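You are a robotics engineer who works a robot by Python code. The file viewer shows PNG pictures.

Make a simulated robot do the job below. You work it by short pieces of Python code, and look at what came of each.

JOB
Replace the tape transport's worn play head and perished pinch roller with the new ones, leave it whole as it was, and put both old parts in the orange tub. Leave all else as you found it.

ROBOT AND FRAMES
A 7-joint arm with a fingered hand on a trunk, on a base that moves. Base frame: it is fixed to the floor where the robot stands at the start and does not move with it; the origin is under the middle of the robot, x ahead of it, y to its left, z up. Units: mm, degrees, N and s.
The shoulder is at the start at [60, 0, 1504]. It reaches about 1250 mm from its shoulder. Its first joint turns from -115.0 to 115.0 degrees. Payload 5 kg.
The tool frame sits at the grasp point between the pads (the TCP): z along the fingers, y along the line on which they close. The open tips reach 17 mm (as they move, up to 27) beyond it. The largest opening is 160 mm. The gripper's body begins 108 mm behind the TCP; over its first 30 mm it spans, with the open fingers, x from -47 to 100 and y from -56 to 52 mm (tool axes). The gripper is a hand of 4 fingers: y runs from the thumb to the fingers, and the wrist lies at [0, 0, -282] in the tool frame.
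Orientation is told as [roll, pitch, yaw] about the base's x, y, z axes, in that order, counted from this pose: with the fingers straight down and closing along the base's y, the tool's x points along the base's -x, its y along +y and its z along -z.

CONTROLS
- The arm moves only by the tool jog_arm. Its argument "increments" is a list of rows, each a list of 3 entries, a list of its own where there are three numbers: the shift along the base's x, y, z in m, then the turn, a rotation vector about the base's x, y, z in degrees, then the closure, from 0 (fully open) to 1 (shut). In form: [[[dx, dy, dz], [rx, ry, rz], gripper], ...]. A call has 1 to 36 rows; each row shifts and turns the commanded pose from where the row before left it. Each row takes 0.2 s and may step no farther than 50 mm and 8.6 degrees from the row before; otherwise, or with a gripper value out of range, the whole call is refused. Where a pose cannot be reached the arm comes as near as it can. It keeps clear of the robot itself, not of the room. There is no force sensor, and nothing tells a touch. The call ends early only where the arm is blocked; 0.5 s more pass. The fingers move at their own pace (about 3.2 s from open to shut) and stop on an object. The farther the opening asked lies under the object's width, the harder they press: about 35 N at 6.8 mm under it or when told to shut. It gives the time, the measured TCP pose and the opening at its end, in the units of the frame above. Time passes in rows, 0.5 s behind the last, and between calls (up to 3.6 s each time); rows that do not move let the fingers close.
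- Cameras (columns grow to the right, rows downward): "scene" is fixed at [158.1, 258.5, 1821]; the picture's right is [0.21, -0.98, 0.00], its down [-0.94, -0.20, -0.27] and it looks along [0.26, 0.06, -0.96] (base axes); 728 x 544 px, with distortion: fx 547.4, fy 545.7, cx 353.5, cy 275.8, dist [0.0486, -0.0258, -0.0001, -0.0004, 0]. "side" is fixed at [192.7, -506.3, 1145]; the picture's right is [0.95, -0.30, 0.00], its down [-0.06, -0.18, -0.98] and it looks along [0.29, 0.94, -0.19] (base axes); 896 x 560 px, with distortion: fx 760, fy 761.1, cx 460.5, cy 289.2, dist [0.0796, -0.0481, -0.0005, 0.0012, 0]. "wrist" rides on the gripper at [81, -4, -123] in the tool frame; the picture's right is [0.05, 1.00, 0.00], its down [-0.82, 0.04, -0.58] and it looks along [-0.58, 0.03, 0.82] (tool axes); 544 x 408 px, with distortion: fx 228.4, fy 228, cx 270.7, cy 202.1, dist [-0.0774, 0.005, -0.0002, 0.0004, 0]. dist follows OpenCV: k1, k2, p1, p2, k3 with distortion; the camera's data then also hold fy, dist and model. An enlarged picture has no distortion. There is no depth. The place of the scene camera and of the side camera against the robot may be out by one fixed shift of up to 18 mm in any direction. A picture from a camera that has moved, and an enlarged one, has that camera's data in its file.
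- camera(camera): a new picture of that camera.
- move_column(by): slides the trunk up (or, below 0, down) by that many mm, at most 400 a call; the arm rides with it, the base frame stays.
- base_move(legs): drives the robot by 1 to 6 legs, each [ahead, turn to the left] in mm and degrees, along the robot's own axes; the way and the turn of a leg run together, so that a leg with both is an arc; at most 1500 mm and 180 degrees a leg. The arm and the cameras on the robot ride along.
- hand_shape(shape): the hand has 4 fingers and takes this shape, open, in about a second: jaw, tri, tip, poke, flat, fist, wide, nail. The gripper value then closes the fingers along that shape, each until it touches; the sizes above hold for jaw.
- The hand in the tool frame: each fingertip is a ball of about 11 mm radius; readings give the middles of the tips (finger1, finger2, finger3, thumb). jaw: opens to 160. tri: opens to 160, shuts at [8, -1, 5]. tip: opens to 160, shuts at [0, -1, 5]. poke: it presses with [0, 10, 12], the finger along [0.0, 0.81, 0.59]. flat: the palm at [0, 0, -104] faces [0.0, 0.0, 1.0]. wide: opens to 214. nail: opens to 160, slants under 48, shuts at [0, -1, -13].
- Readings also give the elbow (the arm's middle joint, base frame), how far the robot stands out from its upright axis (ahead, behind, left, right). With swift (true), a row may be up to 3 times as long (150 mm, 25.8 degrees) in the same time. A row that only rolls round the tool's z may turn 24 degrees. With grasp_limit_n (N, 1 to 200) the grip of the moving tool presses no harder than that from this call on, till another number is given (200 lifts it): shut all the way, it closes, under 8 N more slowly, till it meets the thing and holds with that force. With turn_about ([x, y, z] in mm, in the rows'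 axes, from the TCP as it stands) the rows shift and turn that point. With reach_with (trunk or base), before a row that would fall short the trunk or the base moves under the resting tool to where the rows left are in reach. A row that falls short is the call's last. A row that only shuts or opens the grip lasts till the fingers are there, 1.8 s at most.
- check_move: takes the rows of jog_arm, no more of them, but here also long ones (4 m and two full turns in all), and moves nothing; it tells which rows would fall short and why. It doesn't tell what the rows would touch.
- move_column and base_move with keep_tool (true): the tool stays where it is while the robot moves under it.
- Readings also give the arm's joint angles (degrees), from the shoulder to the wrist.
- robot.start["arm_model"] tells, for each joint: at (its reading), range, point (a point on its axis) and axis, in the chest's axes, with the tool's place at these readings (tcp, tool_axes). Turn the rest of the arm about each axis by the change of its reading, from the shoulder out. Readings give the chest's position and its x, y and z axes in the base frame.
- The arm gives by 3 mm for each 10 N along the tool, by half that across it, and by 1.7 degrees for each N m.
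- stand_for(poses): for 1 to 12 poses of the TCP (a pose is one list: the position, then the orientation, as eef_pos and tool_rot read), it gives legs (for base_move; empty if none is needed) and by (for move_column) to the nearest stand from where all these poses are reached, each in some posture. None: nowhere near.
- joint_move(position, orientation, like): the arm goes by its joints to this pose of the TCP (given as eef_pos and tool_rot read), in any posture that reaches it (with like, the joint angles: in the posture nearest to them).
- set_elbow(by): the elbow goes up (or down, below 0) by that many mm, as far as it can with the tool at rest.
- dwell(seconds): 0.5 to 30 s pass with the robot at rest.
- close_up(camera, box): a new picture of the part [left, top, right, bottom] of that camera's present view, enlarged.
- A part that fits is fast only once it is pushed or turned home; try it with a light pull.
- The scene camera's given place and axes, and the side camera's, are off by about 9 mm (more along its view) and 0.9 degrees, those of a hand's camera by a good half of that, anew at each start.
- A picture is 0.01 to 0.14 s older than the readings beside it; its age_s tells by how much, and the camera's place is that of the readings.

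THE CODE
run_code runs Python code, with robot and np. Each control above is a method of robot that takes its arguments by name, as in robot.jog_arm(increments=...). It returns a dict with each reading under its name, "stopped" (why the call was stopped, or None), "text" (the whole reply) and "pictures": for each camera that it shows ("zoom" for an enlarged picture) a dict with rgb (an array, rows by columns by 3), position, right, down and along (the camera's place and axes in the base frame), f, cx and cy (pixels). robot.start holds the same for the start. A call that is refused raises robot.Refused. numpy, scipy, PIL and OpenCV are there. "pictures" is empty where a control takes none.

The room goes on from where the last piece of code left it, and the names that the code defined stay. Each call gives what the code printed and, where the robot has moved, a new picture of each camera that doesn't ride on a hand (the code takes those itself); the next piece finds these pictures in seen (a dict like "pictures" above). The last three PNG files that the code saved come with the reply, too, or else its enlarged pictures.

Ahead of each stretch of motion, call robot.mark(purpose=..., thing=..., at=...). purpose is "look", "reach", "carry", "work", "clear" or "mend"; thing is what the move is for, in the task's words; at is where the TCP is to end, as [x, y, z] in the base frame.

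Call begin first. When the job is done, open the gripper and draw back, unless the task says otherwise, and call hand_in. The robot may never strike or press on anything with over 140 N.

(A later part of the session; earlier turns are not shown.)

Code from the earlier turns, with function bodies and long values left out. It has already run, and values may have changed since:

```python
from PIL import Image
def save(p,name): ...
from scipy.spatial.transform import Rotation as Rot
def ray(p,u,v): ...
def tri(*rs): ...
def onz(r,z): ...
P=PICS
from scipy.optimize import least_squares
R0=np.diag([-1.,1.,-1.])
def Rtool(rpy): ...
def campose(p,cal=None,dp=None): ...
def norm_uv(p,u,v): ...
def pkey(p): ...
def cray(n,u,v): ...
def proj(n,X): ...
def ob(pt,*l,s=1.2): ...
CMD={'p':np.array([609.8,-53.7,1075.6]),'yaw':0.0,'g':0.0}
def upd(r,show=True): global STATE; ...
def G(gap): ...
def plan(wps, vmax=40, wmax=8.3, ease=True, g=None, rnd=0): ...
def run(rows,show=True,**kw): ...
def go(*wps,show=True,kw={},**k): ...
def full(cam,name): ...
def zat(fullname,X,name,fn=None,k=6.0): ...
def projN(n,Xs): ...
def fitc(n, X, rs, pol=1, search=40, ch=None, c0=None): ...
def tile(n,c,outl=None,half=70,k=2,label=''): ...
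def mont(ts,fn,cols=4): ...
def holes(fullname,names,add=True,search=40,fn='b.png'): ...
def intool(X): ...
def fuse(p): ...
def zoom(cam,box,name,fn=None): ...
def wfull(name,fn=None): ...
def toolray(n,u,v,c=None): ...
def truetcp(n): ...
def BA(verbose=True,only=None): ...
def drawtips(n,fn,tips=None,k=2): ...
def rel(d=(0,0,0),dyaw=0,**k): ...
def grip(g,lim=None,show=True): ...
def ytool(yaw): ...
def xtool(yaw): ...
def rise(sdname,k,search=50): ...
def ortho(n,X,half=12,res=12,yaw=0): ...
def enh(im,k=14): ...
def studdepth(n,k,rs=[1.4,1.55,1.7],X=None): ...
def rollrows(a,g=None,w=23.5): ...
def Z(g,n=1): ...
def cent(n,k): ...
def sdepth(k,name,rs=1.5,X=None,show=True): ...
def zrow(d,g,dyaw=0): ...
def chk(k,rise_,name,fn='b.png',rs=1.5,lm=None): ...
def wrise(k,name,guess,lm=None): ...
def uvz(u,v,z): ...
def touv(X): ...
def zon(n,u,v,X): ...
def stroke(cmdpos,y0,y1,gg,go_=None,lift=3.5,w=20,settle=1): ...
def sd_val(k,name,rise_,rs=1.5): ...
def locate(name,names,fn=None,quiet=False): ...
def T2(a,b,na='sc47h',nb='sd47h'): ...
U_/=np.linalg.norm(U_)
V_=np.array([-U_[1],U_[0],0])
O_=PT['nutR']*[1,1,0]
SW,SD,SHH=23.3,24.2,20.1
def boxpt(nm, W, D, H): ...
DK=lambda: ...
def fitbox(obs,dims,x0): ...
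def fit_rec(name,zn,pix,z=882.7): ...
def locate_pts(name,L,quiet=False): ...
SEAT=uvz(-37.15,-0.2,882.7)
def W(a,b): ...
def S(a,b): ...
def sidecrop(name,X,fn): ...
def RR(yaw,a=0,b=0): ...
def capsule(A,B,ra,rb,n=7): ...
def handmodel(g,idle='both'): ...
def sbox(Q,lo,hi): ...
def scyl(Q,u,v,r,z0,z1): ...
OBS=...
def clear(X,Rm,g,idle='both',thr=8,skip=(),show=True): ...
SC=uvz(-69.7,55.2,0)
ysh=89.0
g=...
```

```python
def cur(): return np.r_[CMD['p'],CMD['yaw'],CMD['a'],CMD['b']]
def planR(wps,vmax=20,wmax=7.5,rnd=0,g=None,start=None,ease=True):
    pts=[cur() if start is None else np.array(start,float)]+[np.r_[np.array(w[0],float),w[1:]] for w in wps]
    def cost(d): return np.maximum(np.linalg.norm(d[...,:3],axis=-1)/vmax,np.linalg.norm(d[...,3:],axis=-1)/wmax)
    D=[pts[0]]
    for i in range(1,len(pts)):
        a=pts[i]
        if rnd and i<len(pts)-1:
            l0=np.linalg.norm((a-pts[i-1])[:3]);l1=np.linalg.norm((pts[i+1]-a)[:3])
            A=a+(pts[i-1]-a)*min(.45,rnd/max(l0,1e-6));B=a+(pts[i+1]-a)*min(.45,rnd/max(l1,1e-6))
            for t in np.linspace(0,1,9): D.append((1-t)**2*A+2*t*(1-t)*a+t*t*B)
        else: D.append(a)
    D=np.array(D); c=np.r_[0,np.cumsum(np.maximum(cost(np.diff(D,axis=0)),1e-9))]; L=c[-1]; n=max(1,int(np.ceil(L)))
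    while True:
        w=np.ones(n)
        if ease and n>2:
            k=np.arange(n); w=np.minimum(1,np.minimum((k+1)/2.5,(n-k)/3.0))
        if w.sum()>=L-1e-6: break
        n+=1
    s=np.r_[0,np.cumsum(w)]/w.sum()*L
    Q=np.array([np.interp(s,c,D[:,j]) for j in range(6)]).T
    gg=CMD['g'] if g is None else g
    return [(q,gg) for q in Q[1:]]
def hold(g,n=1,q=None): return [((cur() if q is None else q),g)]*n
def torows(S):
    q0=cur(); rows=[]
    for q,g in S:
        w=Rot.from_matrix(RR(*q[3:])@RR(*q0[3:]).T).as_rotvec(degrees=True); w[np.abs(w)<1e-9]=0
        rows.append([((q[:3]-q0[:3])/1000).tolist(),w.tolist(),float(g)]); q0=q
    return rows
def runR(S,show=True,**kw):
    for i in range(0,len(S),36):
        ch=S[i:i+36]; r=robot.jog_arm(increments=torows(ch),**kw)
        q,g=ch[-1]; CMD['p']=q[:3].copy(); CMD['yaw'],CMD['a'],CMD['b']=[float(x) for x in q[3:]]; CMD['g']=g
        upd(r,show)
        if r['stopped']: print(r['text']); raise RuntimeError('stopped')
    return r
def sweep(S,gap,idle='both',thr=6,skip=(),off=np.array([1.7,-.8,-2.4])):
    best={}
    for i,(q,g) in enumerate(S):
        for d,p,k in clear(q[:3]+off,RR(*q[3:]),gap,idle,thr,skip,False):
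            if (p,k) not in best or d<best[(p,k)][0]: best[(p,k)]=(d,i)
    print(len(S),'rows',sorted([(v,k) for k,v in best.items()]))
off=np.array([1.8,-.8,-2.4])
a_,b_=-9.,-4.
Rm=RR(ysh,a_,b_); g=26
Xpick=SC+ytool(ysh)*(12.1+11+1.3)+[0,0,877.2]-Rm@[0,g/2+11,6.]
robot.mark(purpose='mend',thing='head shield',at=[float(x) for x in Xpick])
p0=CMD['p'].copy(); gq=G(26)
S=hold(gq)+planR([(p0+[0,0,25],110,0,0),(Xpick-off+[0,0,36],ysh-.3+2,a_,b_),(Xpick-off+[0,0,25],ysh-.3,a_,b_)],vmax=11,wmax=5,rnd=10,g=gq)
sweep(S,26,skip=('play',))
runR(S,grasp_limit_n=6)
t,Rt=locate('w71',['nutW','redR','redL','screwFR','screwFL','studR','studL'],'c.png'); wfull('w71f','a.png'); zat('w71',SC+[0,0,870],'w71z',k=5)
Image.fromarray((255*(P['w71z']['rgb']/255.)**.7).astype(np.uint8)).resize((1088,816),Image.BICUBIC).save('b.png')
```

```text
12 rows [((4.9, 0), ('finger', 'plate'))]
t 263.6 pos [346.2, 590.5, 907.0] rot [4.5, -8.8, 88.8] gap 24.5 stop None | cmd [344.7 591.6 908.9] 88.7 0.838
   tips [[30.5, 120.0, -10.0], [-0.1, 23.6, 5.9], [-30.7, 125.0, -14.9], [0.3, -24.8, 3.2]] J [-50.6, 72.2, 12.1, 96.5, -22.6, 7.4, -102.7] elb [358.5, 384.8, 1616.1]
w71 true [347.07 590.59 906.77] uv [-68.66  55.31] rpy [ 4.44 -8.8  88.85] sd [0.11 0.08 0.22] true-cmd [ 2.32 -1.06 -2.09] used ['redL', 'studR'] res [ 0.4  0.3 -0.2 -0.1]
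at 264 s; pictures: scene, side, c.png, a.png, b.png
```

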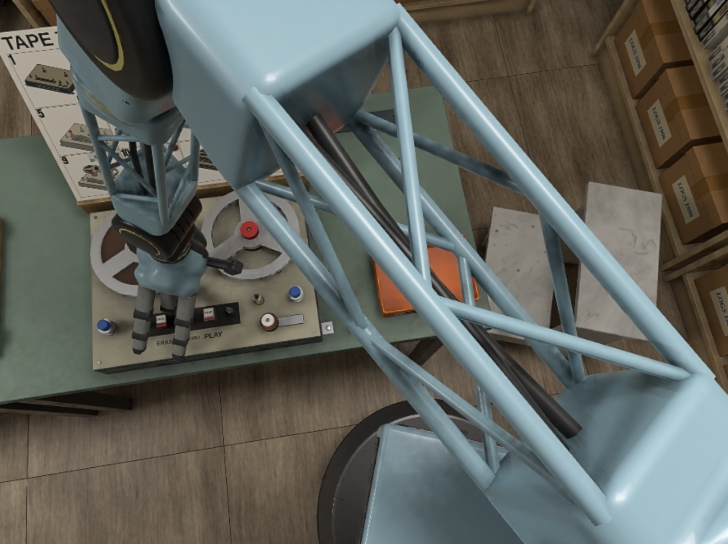

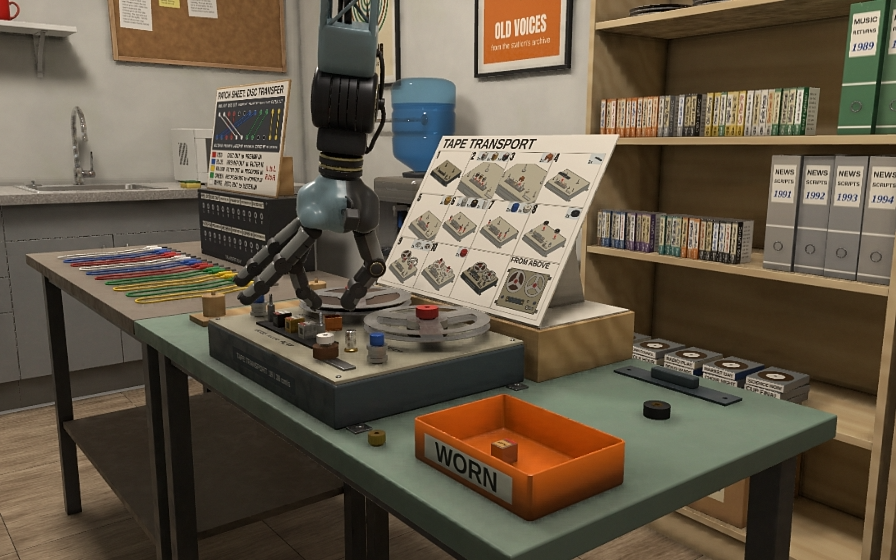

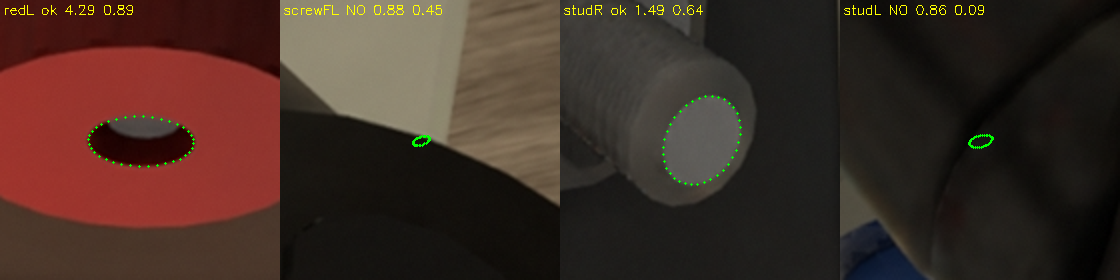

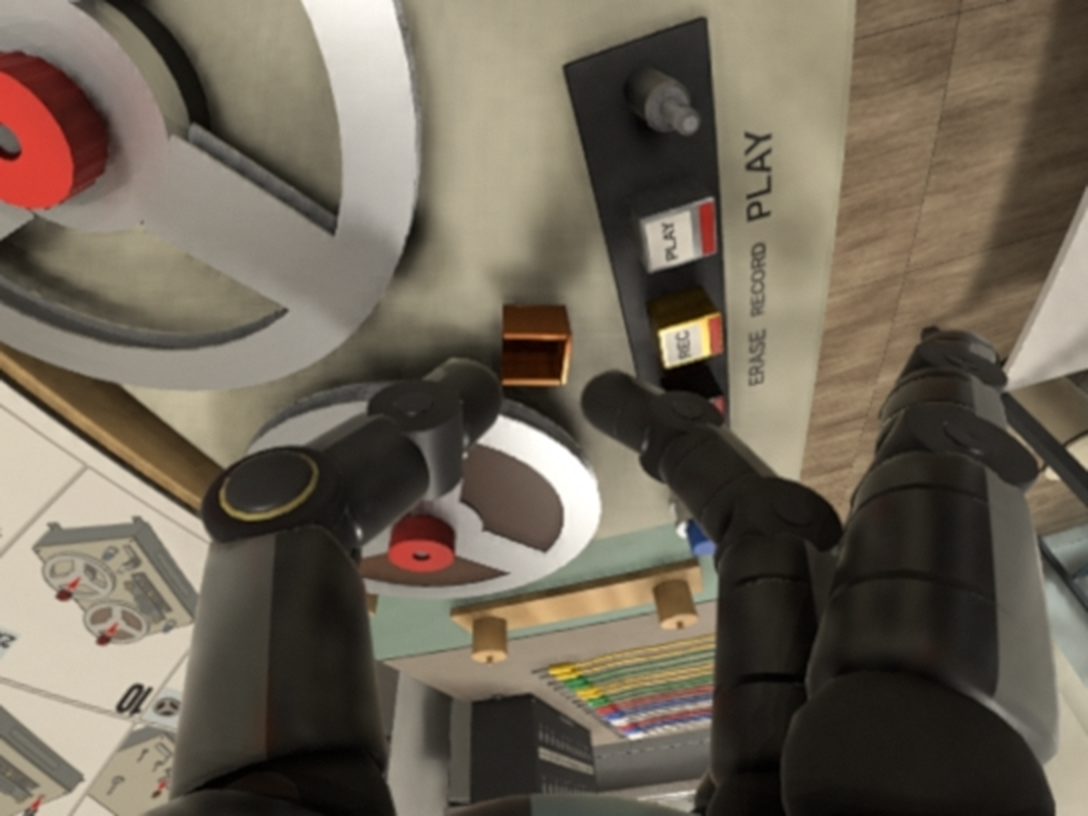

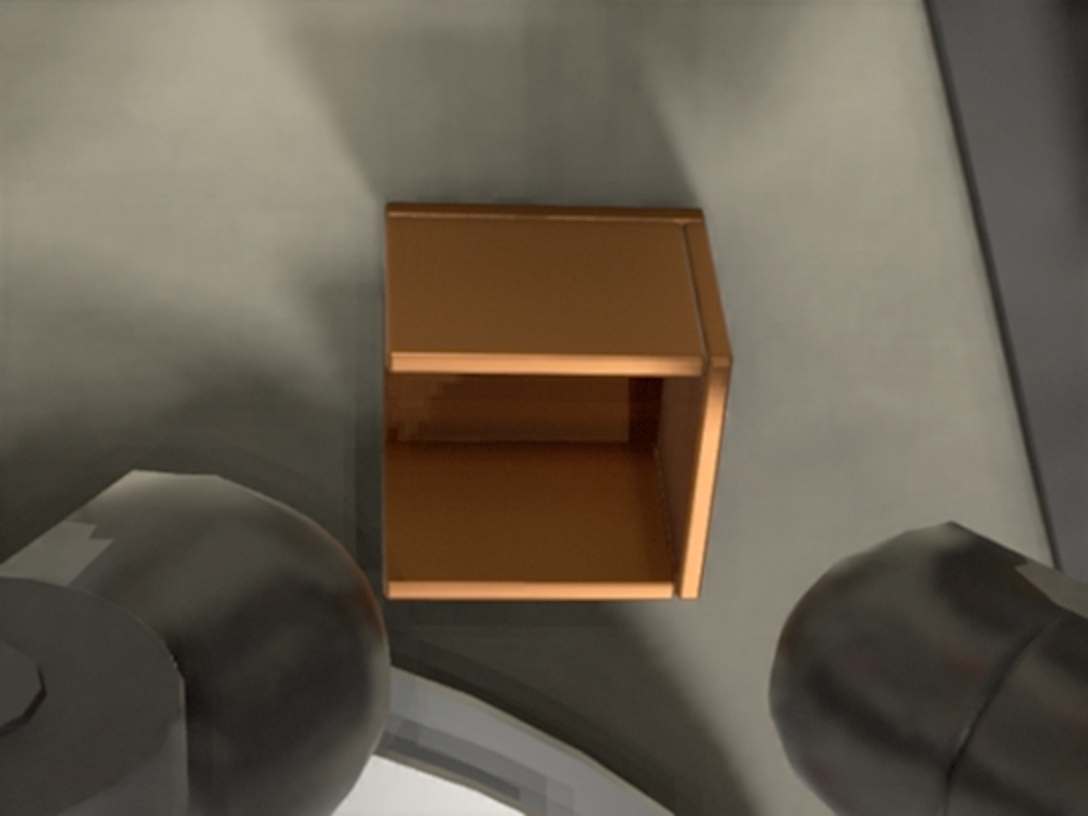

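```python
t,Rt=truetcp('w71')
up=[W(386,352),W(733,356),W(697,599),W(385,600)]
Xs=np.array([onz(cray('w71z',*q),878.9) for q in up]); C=Xs.mean(0); print([touv(X).round(1) for X in Xs],touv(C))
d=Xs[1]+Xs[2]-Xs[0]-Xs[3]; print('yaw',np.degrees(np.arctan2(-d[0],d[1])),np.linalg.norm(d)/2,np.linalg.norm(Xs[0]+Xs[1]-Xs[2]-Xs[3])/2)
print([touv(onz(cray('w71z',*W(*q)),859)).round(1) for q in[(386,203),(703,210)]])
def ballfit(n,pts,r,t,Rt):
    rays=[cray(n,*q) for q in pts]
    def f(y): 
        c=t+Rt@y
        return [np.linalg.norm(np.cross(c-o,d))-r for o,d in rays]+[y[0]*1.0]
    s=least_squares(f,np.array([0,0,5.])+Rt.T@(onz(rays[len(rays)//2],t[2]-5)-t)*[0,1.5,0]); return s.x.round(2),np.abs(s.fun).max().round(2)
print('finger',ballfit('w71z',[W(*q) for q in[(900,538),(830,572),(790,615),(770,690),(780,750),(812,805)]],11,t,Rt))
print('thumb',ballfit('w71z',[W(*q) for q in[(270,497),(330,542),(372,595),(390,680),(378,745),(340,812)]],13,t,Rt))
print('want',touv(Xpick),'now',touv(t))
```

```text
[array([-54.1,  62.3, 878.9]), array([-63. ,  39.5, 878.9]), array([-84.4,  48.1, 878.9]), array([-75.7,  70.7, 878.9])] [-69.31309464  55.17730379 878.9       ]
yaw 89.25909721313029 24.357629097799837 23.083012270991578
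[array([-54.6,  62.3, 859. ]), array([-63.6,  39.6, 859. ])]
finger (array([-0.  , 24.51,  7.48]), np.float64(0.12))
thumb (array([  0.01, -25.18,   5.53]), np.float64(0.15))
want [-69.08693604  54.91610688 881.45815055] now [-68.66435864  55.31327861 906.76502011]
at 264 s; pictures: none, as the robot has not moved
```

```python
d=uvz(-68.7,54.9,882.3)-t
runR(planR([(CMD['p']+d*[1,1,.3],88.9,a_,b_),(CMD['p']+d,89.0,a_,b_)],vmax=6))
t,Rt=locate('w72',['redR','redL','studR']); zat('w72',SC+[0,0,872],'w72z',k=4.5)
def big(n,fn,gam=.7): Image.fromarray((255*(P[n]['rgb']/255.)**gam).astype(np.uint8)).resize((P[n]['rgb'].shape[1]*2,P[n]['rgb'].shape[0]*2),Image.BICUBIC).save(fn)
big('w72z','a.png'); sidecrop('s72',SC+[0,0,878],'b.png')
```

```text
t 265.2 pos [344.5, 590.7, 882.7] rot [4.4, -8.8, 88.8] gap 24.5 stop None | cmd [344.3 591.5 884.4] 89.0 0.838
   tips [[30.5, 120.0, -10.0], [-0.1, 23.6, 5.9], [-30.7, 125.0, -14.9], [0.3, -24.8, 3.2]] J [-50.9, 74.8, 11.8, 94.5, -23.1, 6.8, -102.6] elb [361.5, 386.8, 1594.2]
w72 true [346.78 590.46 883.24] uv [-68.64  55.  ] rpy [ 4.42 -8.81 88.86] sd [0.26 0.84 0.38] true-cmd [ 2.43 -1.08 -1.15] used ['redL'] res [-0.2  0.1]
at 265 s; pictures: scene, side, a.png, b.png
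```

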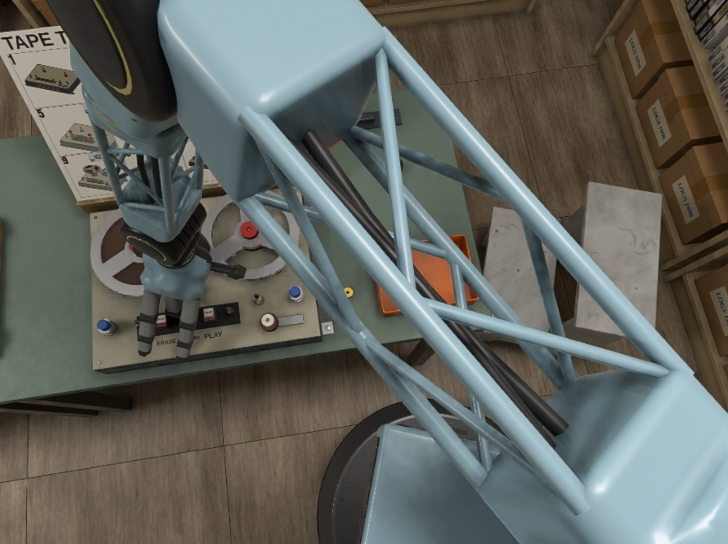

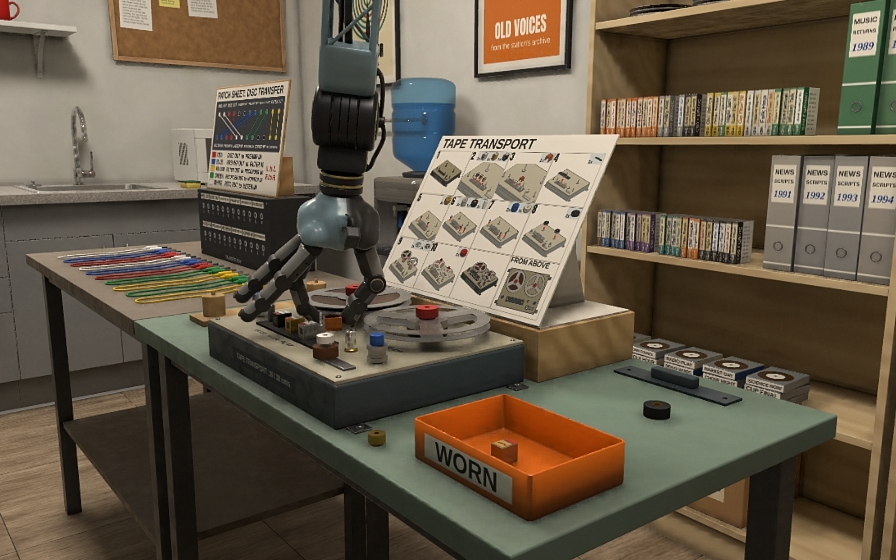

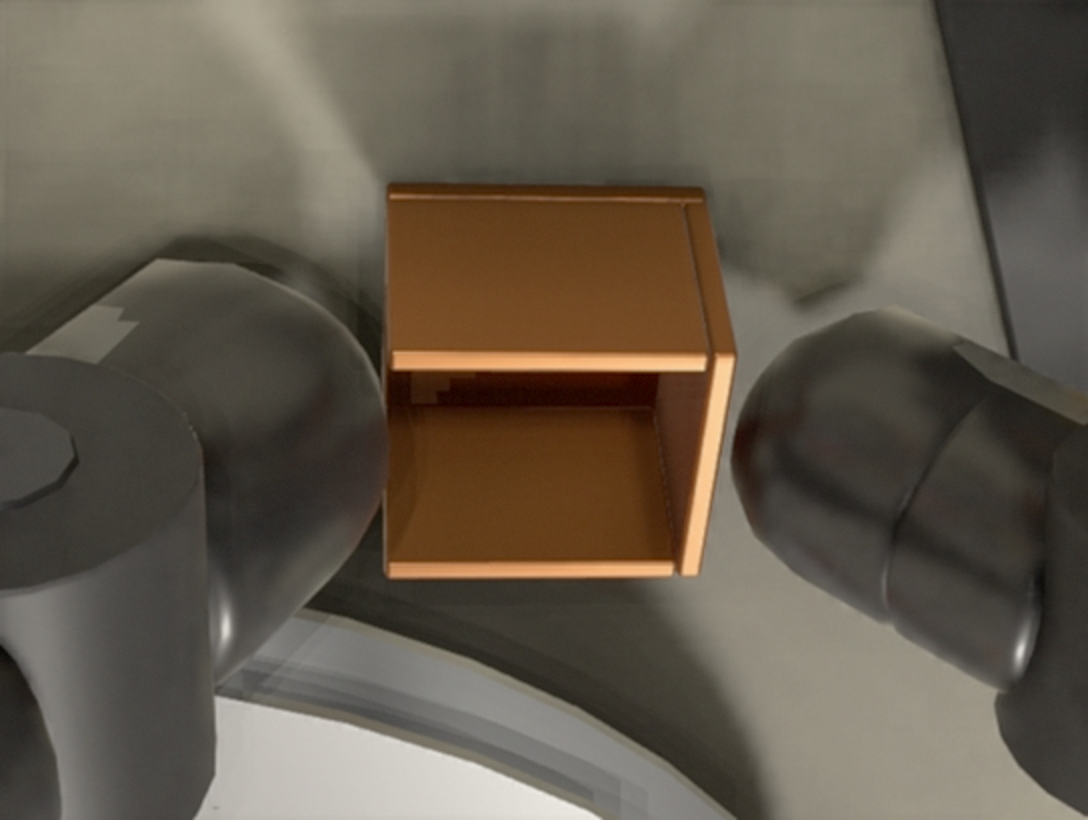

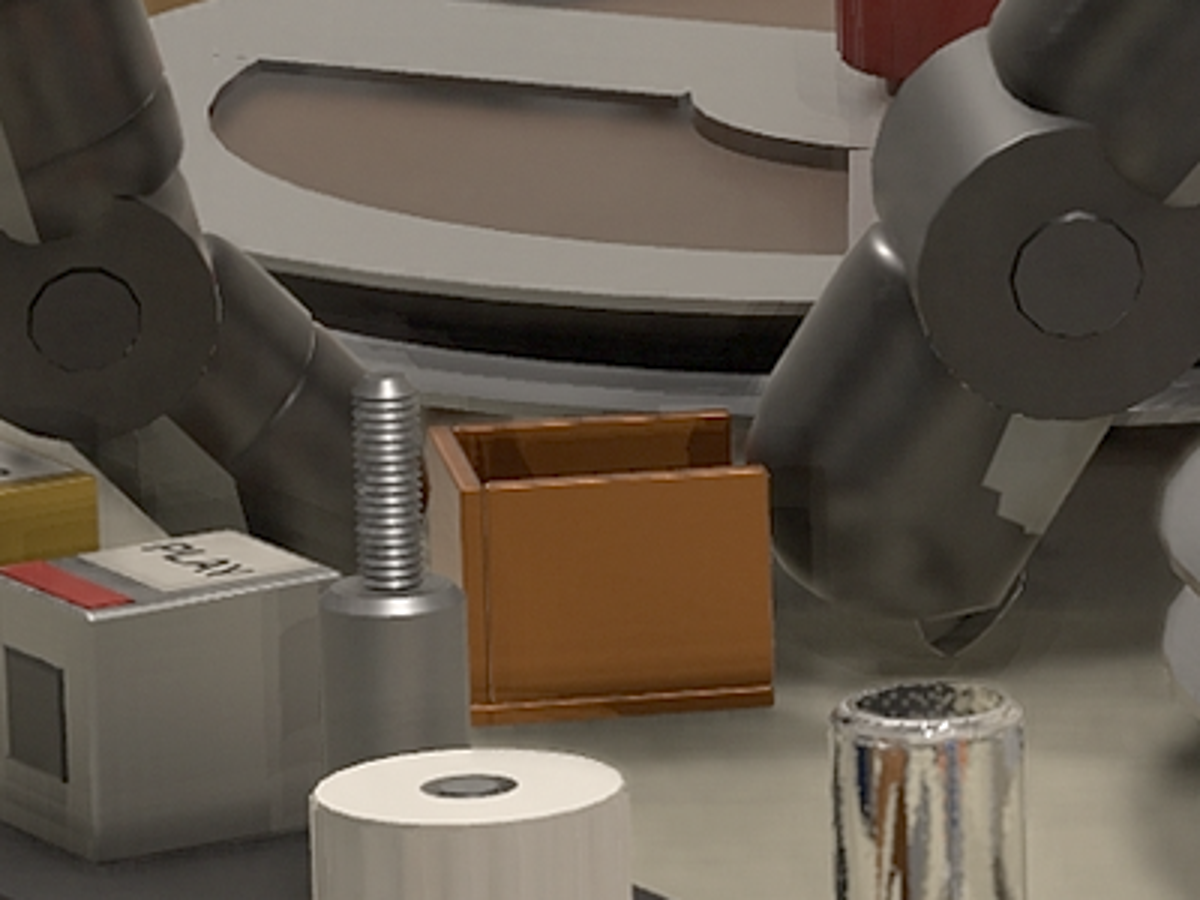

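```python
g=G(14); q=cur(); q[2]-=1.3
S=[(q,g)]+hold(g,1,q)
runR(S,grasp_limit_n=6)
zat('w72',SC+[0,0,872],'w73z',k=4.5); big('w73z','a.png'); sidecrop('s73',SC+[0,0,878],'b.png')
```

```text
t 266.0 pos [345.5, 590.4, 880.6] rot [4.4, -8.9, 88.8] gap 17.6 stop None | cmd [344.3 591.5 883.1] 89.0 0.912
   tips [[30.1, 111.0, -3.8], [0.4, 18.0, 5.8], [-30.2, 118.5, -10.4], [0.5, -21.2, 4.2]] J [-50.9, 74.9, 11.8, 94.4, -23.1, 6.8, -102.6] elb [359.1, 388.6, 1591.7]
at 266 s; pictures: scene, side, a.png, b.png
```

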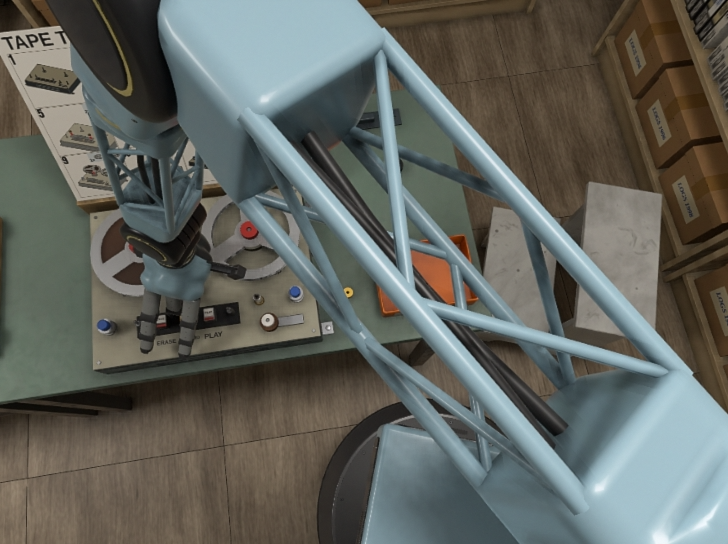

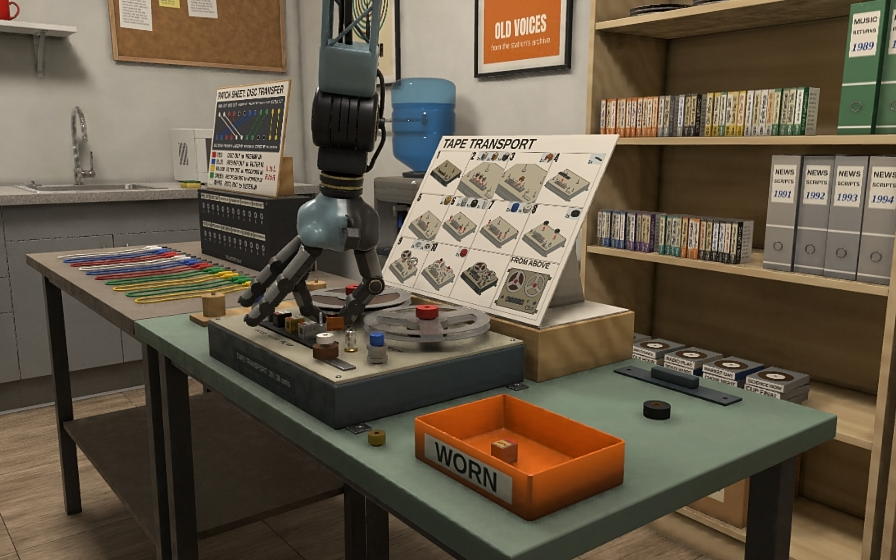

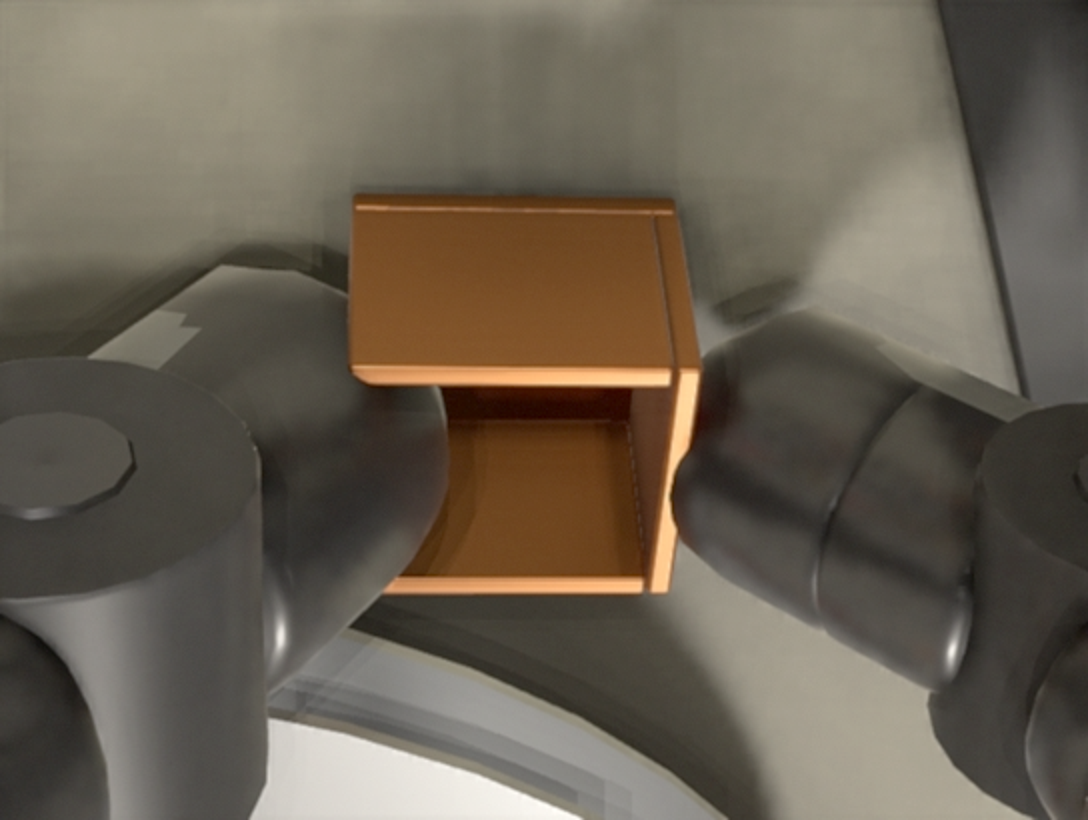

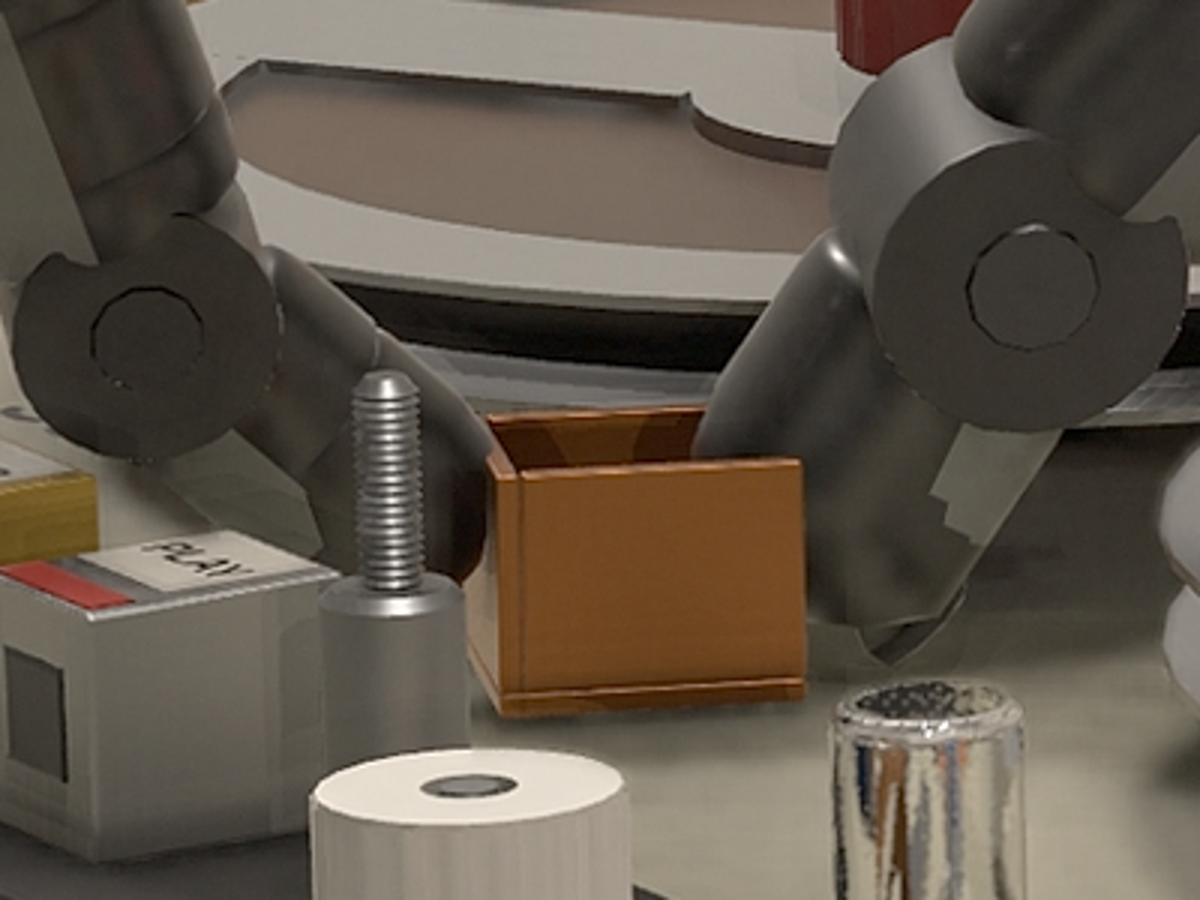

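```python
print([(j['range']) for j in robot.start['arm_model']['joints']] if 'joints' in robot.start['arm_model'] else robot.start['arm_model'])
def chk(wps):
    S=[(np.r_[np.array(w[0],float),w[1:]],CMD['g']) for w in wps]
    r=robot.check_move(increments=torows(S)); print(r['text'][:900]); return r
for ys in([130,165,200.4],[0,-80,-159.6]):
    print('---',ys)
    chk([(CMD['p']+[0,0,70],89,-9,-4),(uvz(150,60,960),ys[0],-9,-4),(uvz(330,150,950),ys[1],0,-4),(uvz(438,345,900),ys[2],0,-4),(uvz(438,345,860),ys[2],33,-4),(uvz(438,345,820),ys[2],66,-4),(uvz(438,345,826),ys[2],20,-4),(uvz(438,345,826),ys[2],-25,-4)])
```

```text
{'at': [13.34, 49.79, 9.15, 117.69, -28.55, 14.58, -69.63], 'range': [[-112.0, 112.0], [-18.0, 155.0], [-147.0, 147.0], [2.0, 147.0], [-164.0, 164.0], [-115.0, 115.0], [-172.0, 172.0]], 'point': [[59.9, -0.1, -99.9], [59.9, -0.1, 0.1], [171.1, -26.5, 96.8], [459.2, -87.7, 289.8], [535.6, -81.2, 156.7], [609.7, -53.4, -146.5], [609.7, -53.4, -216.5]], 'axis': [[0.0001, 0.0, -1.0], [0.2308, 0.973, 0.0001], [0.743, -0.1763, 0.6456], [0.128, 0.9843, 0.1215], [0.2363, 0.0887, -0.9676], [-0.348, 0.9375, 0.001], [0.0003, 0.0012, -1.0]], 'slides': [False, False, False, False, False, False, False], 'tcp': [609.8, -53.1, -428.3], 'tool_axes': [[-1.0, 0.0, -0.0003], [0.0, 1.0, 0.0012], [0.0003, 0.0012, -1.0]]}
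--- [130, 165, 200.4]
would fall short: row 4, 5, 6, 7, 8 (row 4: joint 7 at its end (1 is at the shoulder); short by 197.0 mm and 30.0 degrees; the last pose is in reach with the trunk moved by -50.0 mm; with reach_with the robot looks for a place from which the rows are in reach)
fingertips at the last pose, as now bent (base frame): [[866.0, 125.0, 822.0], [801.0, 199.0, 819.0], [820.0, 99.0, 852.0], [787.0, 235.0, 818.0]]
--- [0, -80, -159.6]
would fall short: row 8 (row 8: the arm would meet the robot's body; short by 0.0 mm and 4.0 degrees; the last pose is in reach with the trunk moved by -50.0 mm; with reach_with the robot looks for a place from which the rows are in reach)
fingertips at the last pose, as now bent (base frame): [[866.0, 125.0, 822.0], [801.0, 199.0, 819.0], [820.0, 99.0, 852.0], [787.0, 235.0, 818.0]]
at 266 s; pictures: scene, side
```

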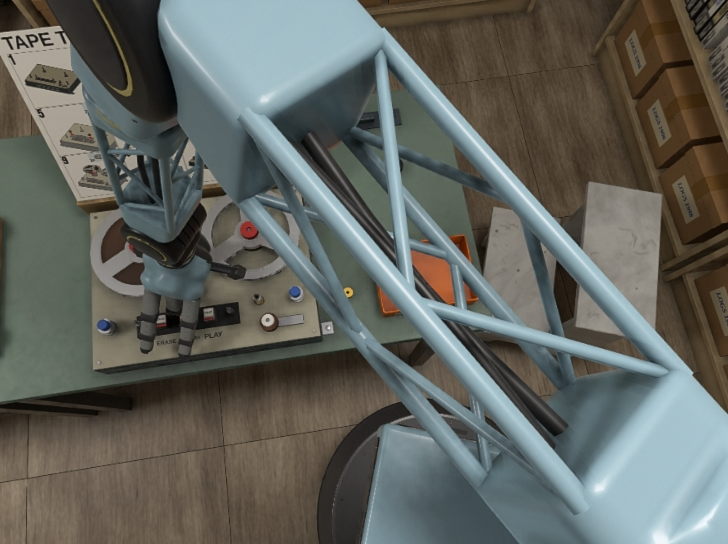

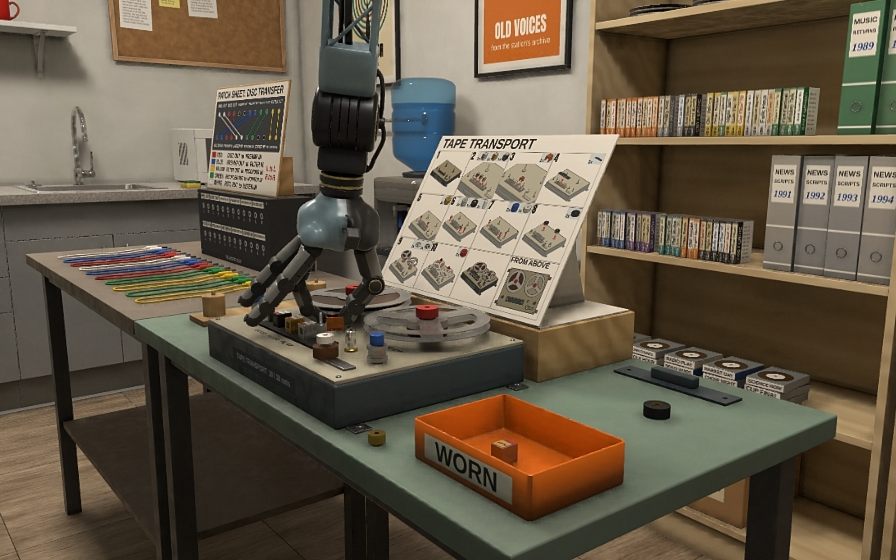

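```python
FL=uvz(438,335,0)
robot.mark(purpose='mend',thing='head shield',at=[float(FL[0]),float(FL[1]),820.])
p0=CMD['p'].copy()
S1=planR([(p0+[0,0,22],89,-9,-4)],vmax=7)
runR(S1)
zoom('wrist',[205,150,345,245],'w74p'); big('w74p','a.png'); sidecrop('s74',SC+[0,0,890],'b.png')
```

```text
t 267.5 pos [344.7, 590.3, 902.8] rot [4.4, -8.8, 88.8] gap 16.8 stop None | cmd [344.3 591.5 905.1] 89.0 0.912
   tips [[30.2, 96.4, 4.4], [0.4, 18.0, 5.8], [-29.9, 94.7, 4.5], [-0.7, -19.3, 3.0]] J [-50.6, 72.6, 12.1, 96.1, -23.2, 7.4, -102.3] elb [362.1, 386.3, 1616.1]
at 267 s; pictures: scene, side, a.png, b.png
```

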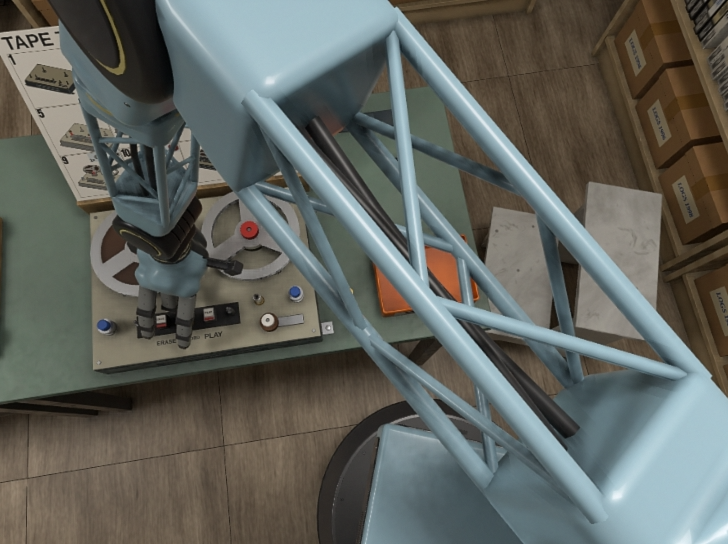

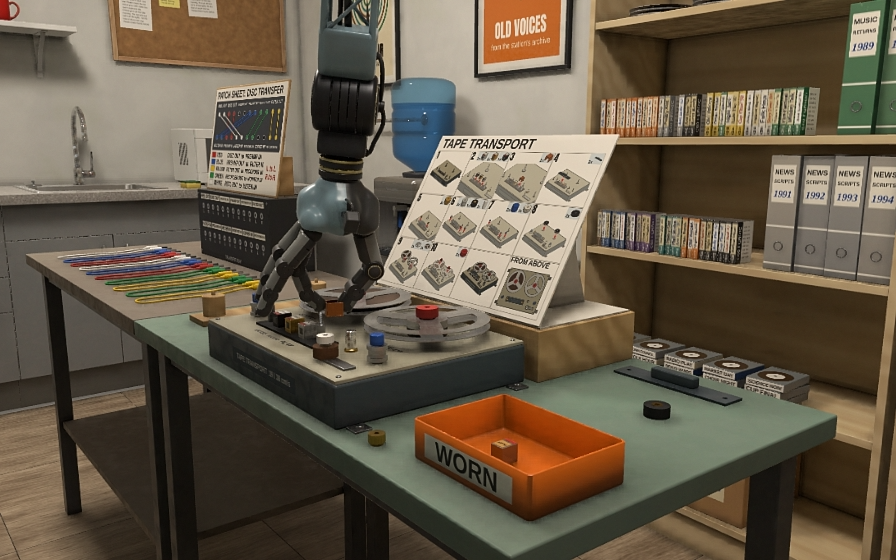

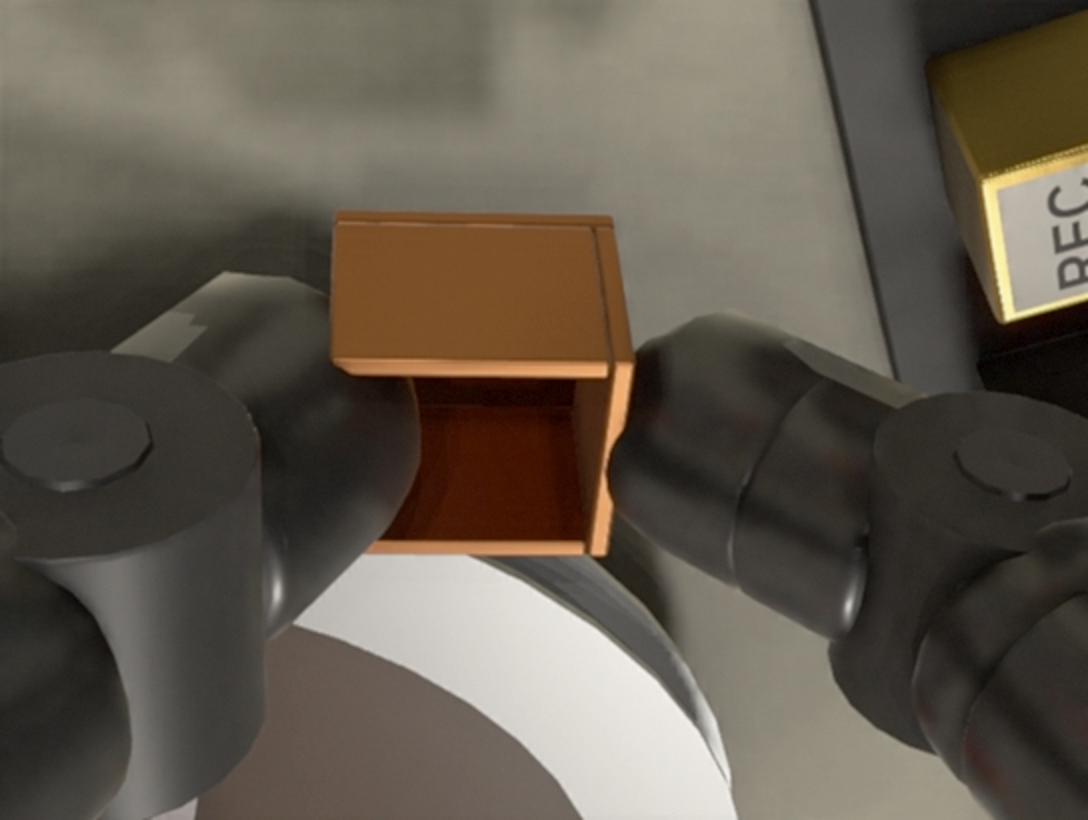

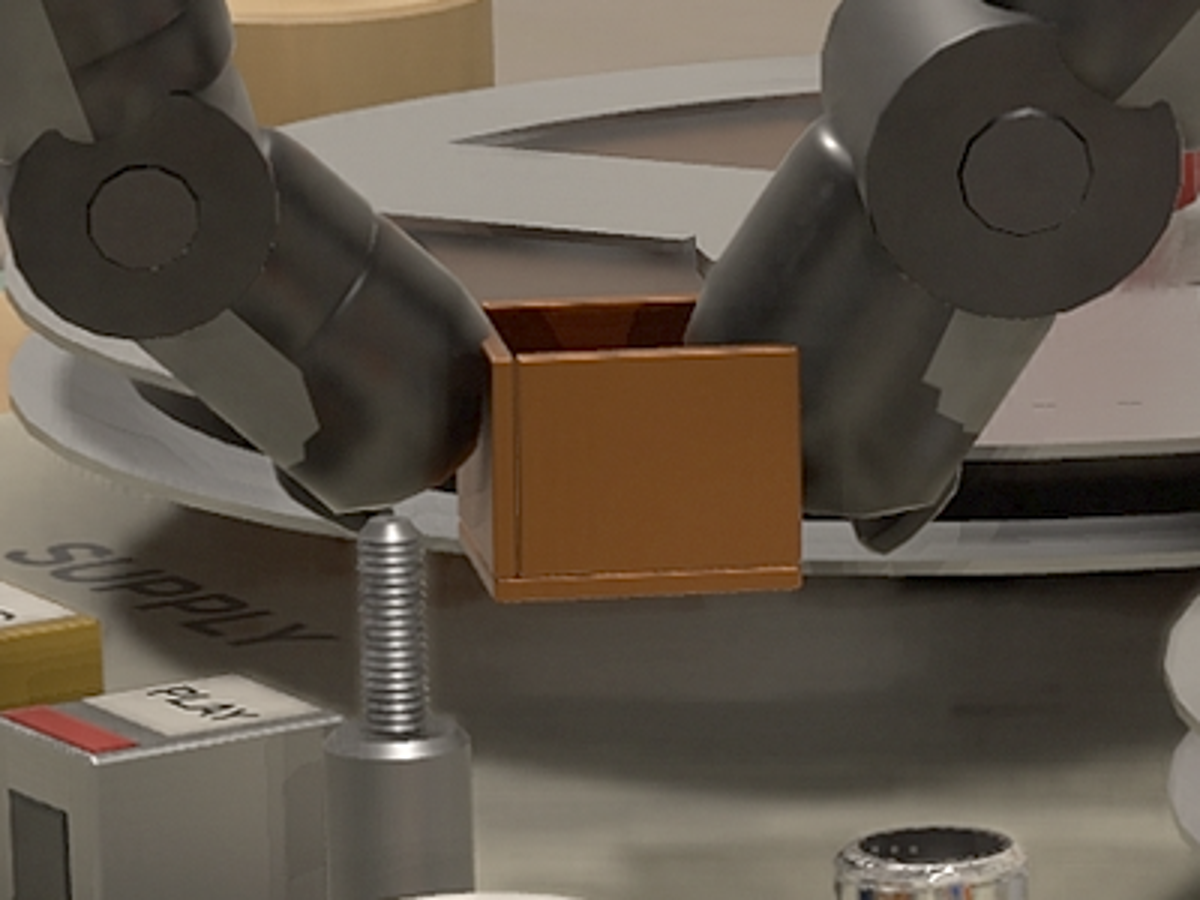

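```python
t,Rt=locate('w74',['redR','redL','studR','nutW'])
obs=[('BFR','w74p',*W(331,358)),('BBR','w74p',*W(634,361)),('BBL','w74p',*W(607,555)),('TFR','w74p',*W(335,210)),('TBR','w74p',*W(612,216)),
     ('BBR','s74z',*S_(497,358)),('BFR','s74z',*S_(798,346)),('TBR','s74z',*S_(497,603)),('TFR','s74z',*S_(802,590)),('TBL','s74z',*S_(459,537))] if 'S_' in globals() else None
def S_(a,b): return (248+(a-1)/3,130+(b-1)/3)
obs=[('BFR','w74p',*W(331,358)),('BBR','w74p',*W(634,361)),('BBL','w74p',*W(607,555)),('TFR','w74p',*W(335,210)),('TBR','w74p',*W(612,216)),
     ('BBR','s74z',*S_(497,358)),('BFR','s74z',*S_(798,346)),('TBR','s74z',*S_(497,603)),('TFR','s74z',*S_(802,590)),('TBL','s74z',*S_(459,537))]
DIM=(SW,SD,SHH); x=fitbox(obs,DIM,[-69,57,881,180,0,-21])
NAMES=[a+b+c for a in'TB' for b in'FB' for c in'LR']
def corners(x,dims=DIM):
    Rm=Rot.from_euler('xyz',x[3:],degrees=True).as_matrix(); return np.array([uvz(*(x[:3]+Rm@boxpt(nm,*dims))) for nm in NAMES])
INH=(corners(x)-t)@Rt; print(dict(zip(NAMES,INH.round(1).tolist())))
for a in(62,66,69):
    Rm=RR(-159.6,a,-4); Cn=INH@Rm.T; h=799.2-Cn[:,2].min(); X=FL+[0,0,h]
    print(a,'TCP z',h.round(1),'corner heights',(Cn[:,2]+h-799.2).round(1)); clear(X,Rm,18,thr=12)
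p0=CMD['p'].copy()
SP=planR([(p0+[0,0,52],84,-7,-4),(uvz(20,50,965),20,0,-4),(uvz(200,60,965),-70,0,-4),(uvz(340,150,945),-135,10,-4),(uvz(425,300,895),-157,45,-4),(FL+[0,0,850]-off,-160,67,-4)],vmax=30,wmax=8.2,rnd=40)
sweep(SP,18,thr=30)
r=robot.check_move(increments=torows(SP[1::2])); print(r['text'][:400])
```

```text
w74 true [346.89 590.74 903.54] uv [-68.87  55.19] rpy [ 4.4  -8.82 88.83] sd [0.26 0.81 0.45] true-cmd [ 2.54 -0.8  -1.56] used ['redL'] res [-0.2  0.1]
box uvz [-68.92  57.21 880.94] rot(u,v,z) [179.    0.8 -20.9] res 1.7
{'TFL': [-9.0, -15.6, 23.2], 'TFR': [14.1, -15.7, 19.9], 'TBL': [-8.7, 8.5, 24.6], 'TBR': [14.3, 8.5, 21.3], 'BFL': [-11.8, -14.4, 3.3], 'BFR': [11.3, -14.5, 0.0], 'BBL': [-11.5, 9.7, 4.7], 'BBR': [11.5, 9.7, 1.4]}
62 TCP z 818.5 corner heights [ 0.  21.9  0.4 22.2  6.9 28.8  7.2 29.1]
[(3.8, 'thumb', 'table'), (5.7, 'finger', 'table')]
66 TCP z 817.3 corner heights [ 0.  22.4  0.3 22.7  5.5 27.9  5.9 28.3]
[(2.9, 'thumb', 'table'), (5.2, 'finger', 'table'), (9.6, 'idle-1', 'table')]
69 TCP z 816.3 corner heights [ 0.  22.7  0.3 23.   4.5 27.2  4.9 27.6]
[(2.2, 'thumb', 'table'), (4.4, 'finger', 'table'), (5.0, 'idle-1', 'table'), (8.4, 'wrist', 'tubB'), (9.3, 'palm', 'table'), (10.5, 'wrist', 'tubR')]
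39 rows [((11.2, 0), ('thumb', 'reelL')), ((22.4, 0), ('idle-1', 'studL')), ((25.9, 0), ('finger', 'rec')), ((29.0, 0), ('idle-1', 'erase')), ((30.0, 0), ('finger', 'reelL'))]
every row is in reach
fingertips at the last pose, as now bent (base frame): [[825.0, 126.0, 884.0], [792.0, 198.0, 853.0], [800.0, 119.0, 829.0], [779.0, 234.0, 853.0]]
at 267 s; pictures: scene, side, 708_zoom.png, 709_zoom.png
```

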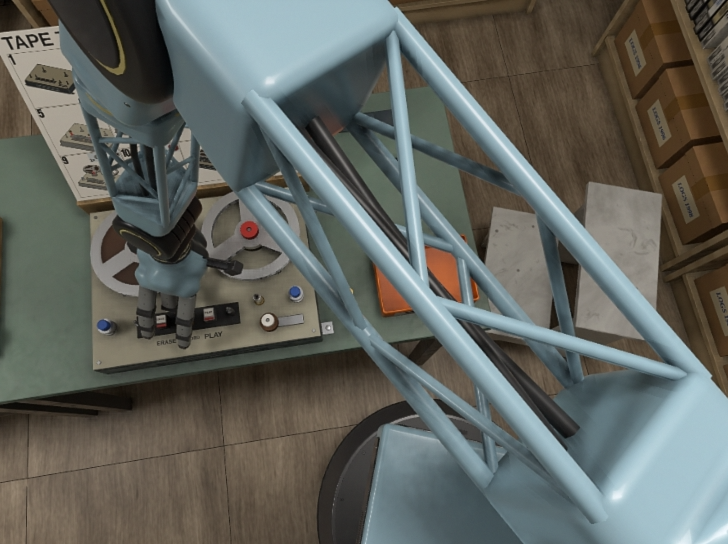

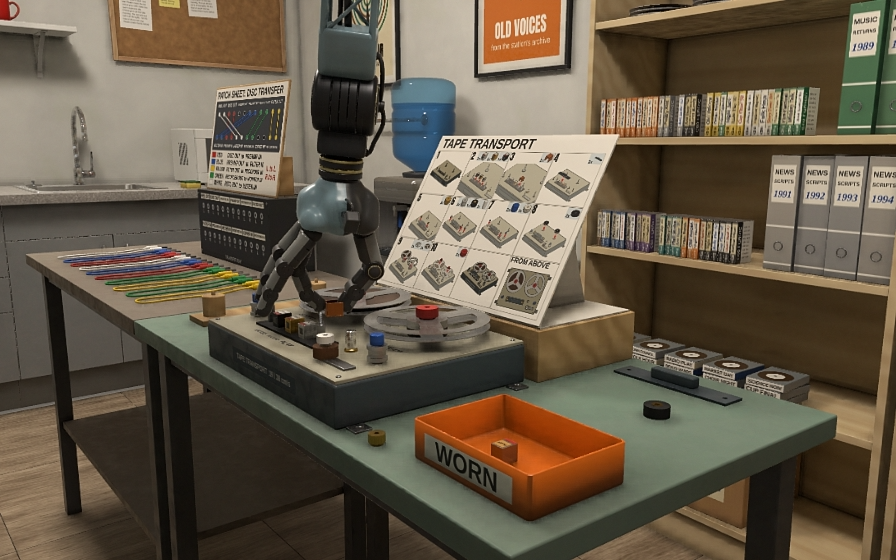

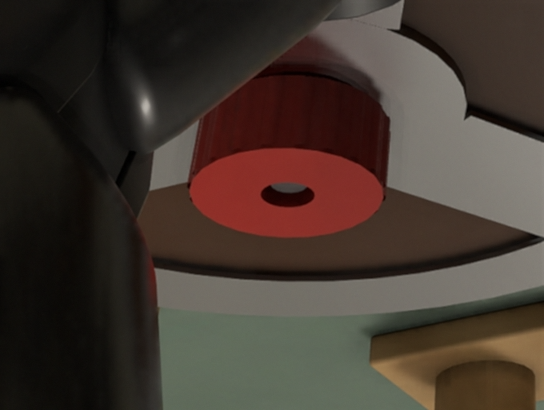

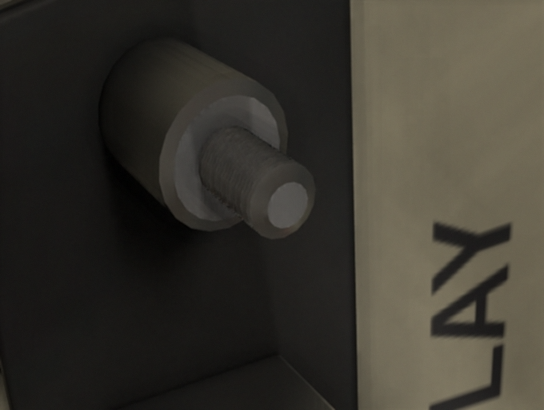

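```python
SP=planR([(p0+[0,0,52],84,-7,-4),(uvz(20,50,965),20,0,-4),(uvz(200,60,965),-70,0,-4),(uvz(340,150,950),-135,10,-4),(uvz(425,300,905),-157,45,-4),(FL+[0,0,858]-off,-160,65,-4)],vmax=30,wmax=8.2,rnd=40)
# split where the path is slowest anyway: one call of 36 rows at most
print(len(SP))
SP=planR([(p0+[0,0,52],80,-7,-4),(uvz(20,50,965),20,0,-4),(uvz(200,60,965),-70,4,-4),(uvz(340,150,950),-130,22,-4),(uvz(425,300,905),-155,52,-4),(FL+[0,0,858]-off,-160,65,-4)],vmax=40,wmax=8.5,rnd=40)
print(len(SP)); sweep(SP,18,thr=30)
print(max(np.linalg.norm(r[1]) for r in torows(SP)))
r=robot.check_move(increments=torows(SP[:36])); print(r['text'][:200])
```

```text
38
35
35 rows [((14.2, 0), ('thumb', 'reelL')), ((22.2, 0), ('idle-1', 'studL')), ((29.0, 0), ('finger', 'rec'))]
8.29409632192366
every row is in reach
fingertips at the last pose, as now bent (base frame): [[828.0, 126.0, 886.0], [796.0, 198.0, 856.0], [804.0, 119.0, 832.0], [784.0, 234.0, 855.0]]
at 267 s; pictures: scene, side
```

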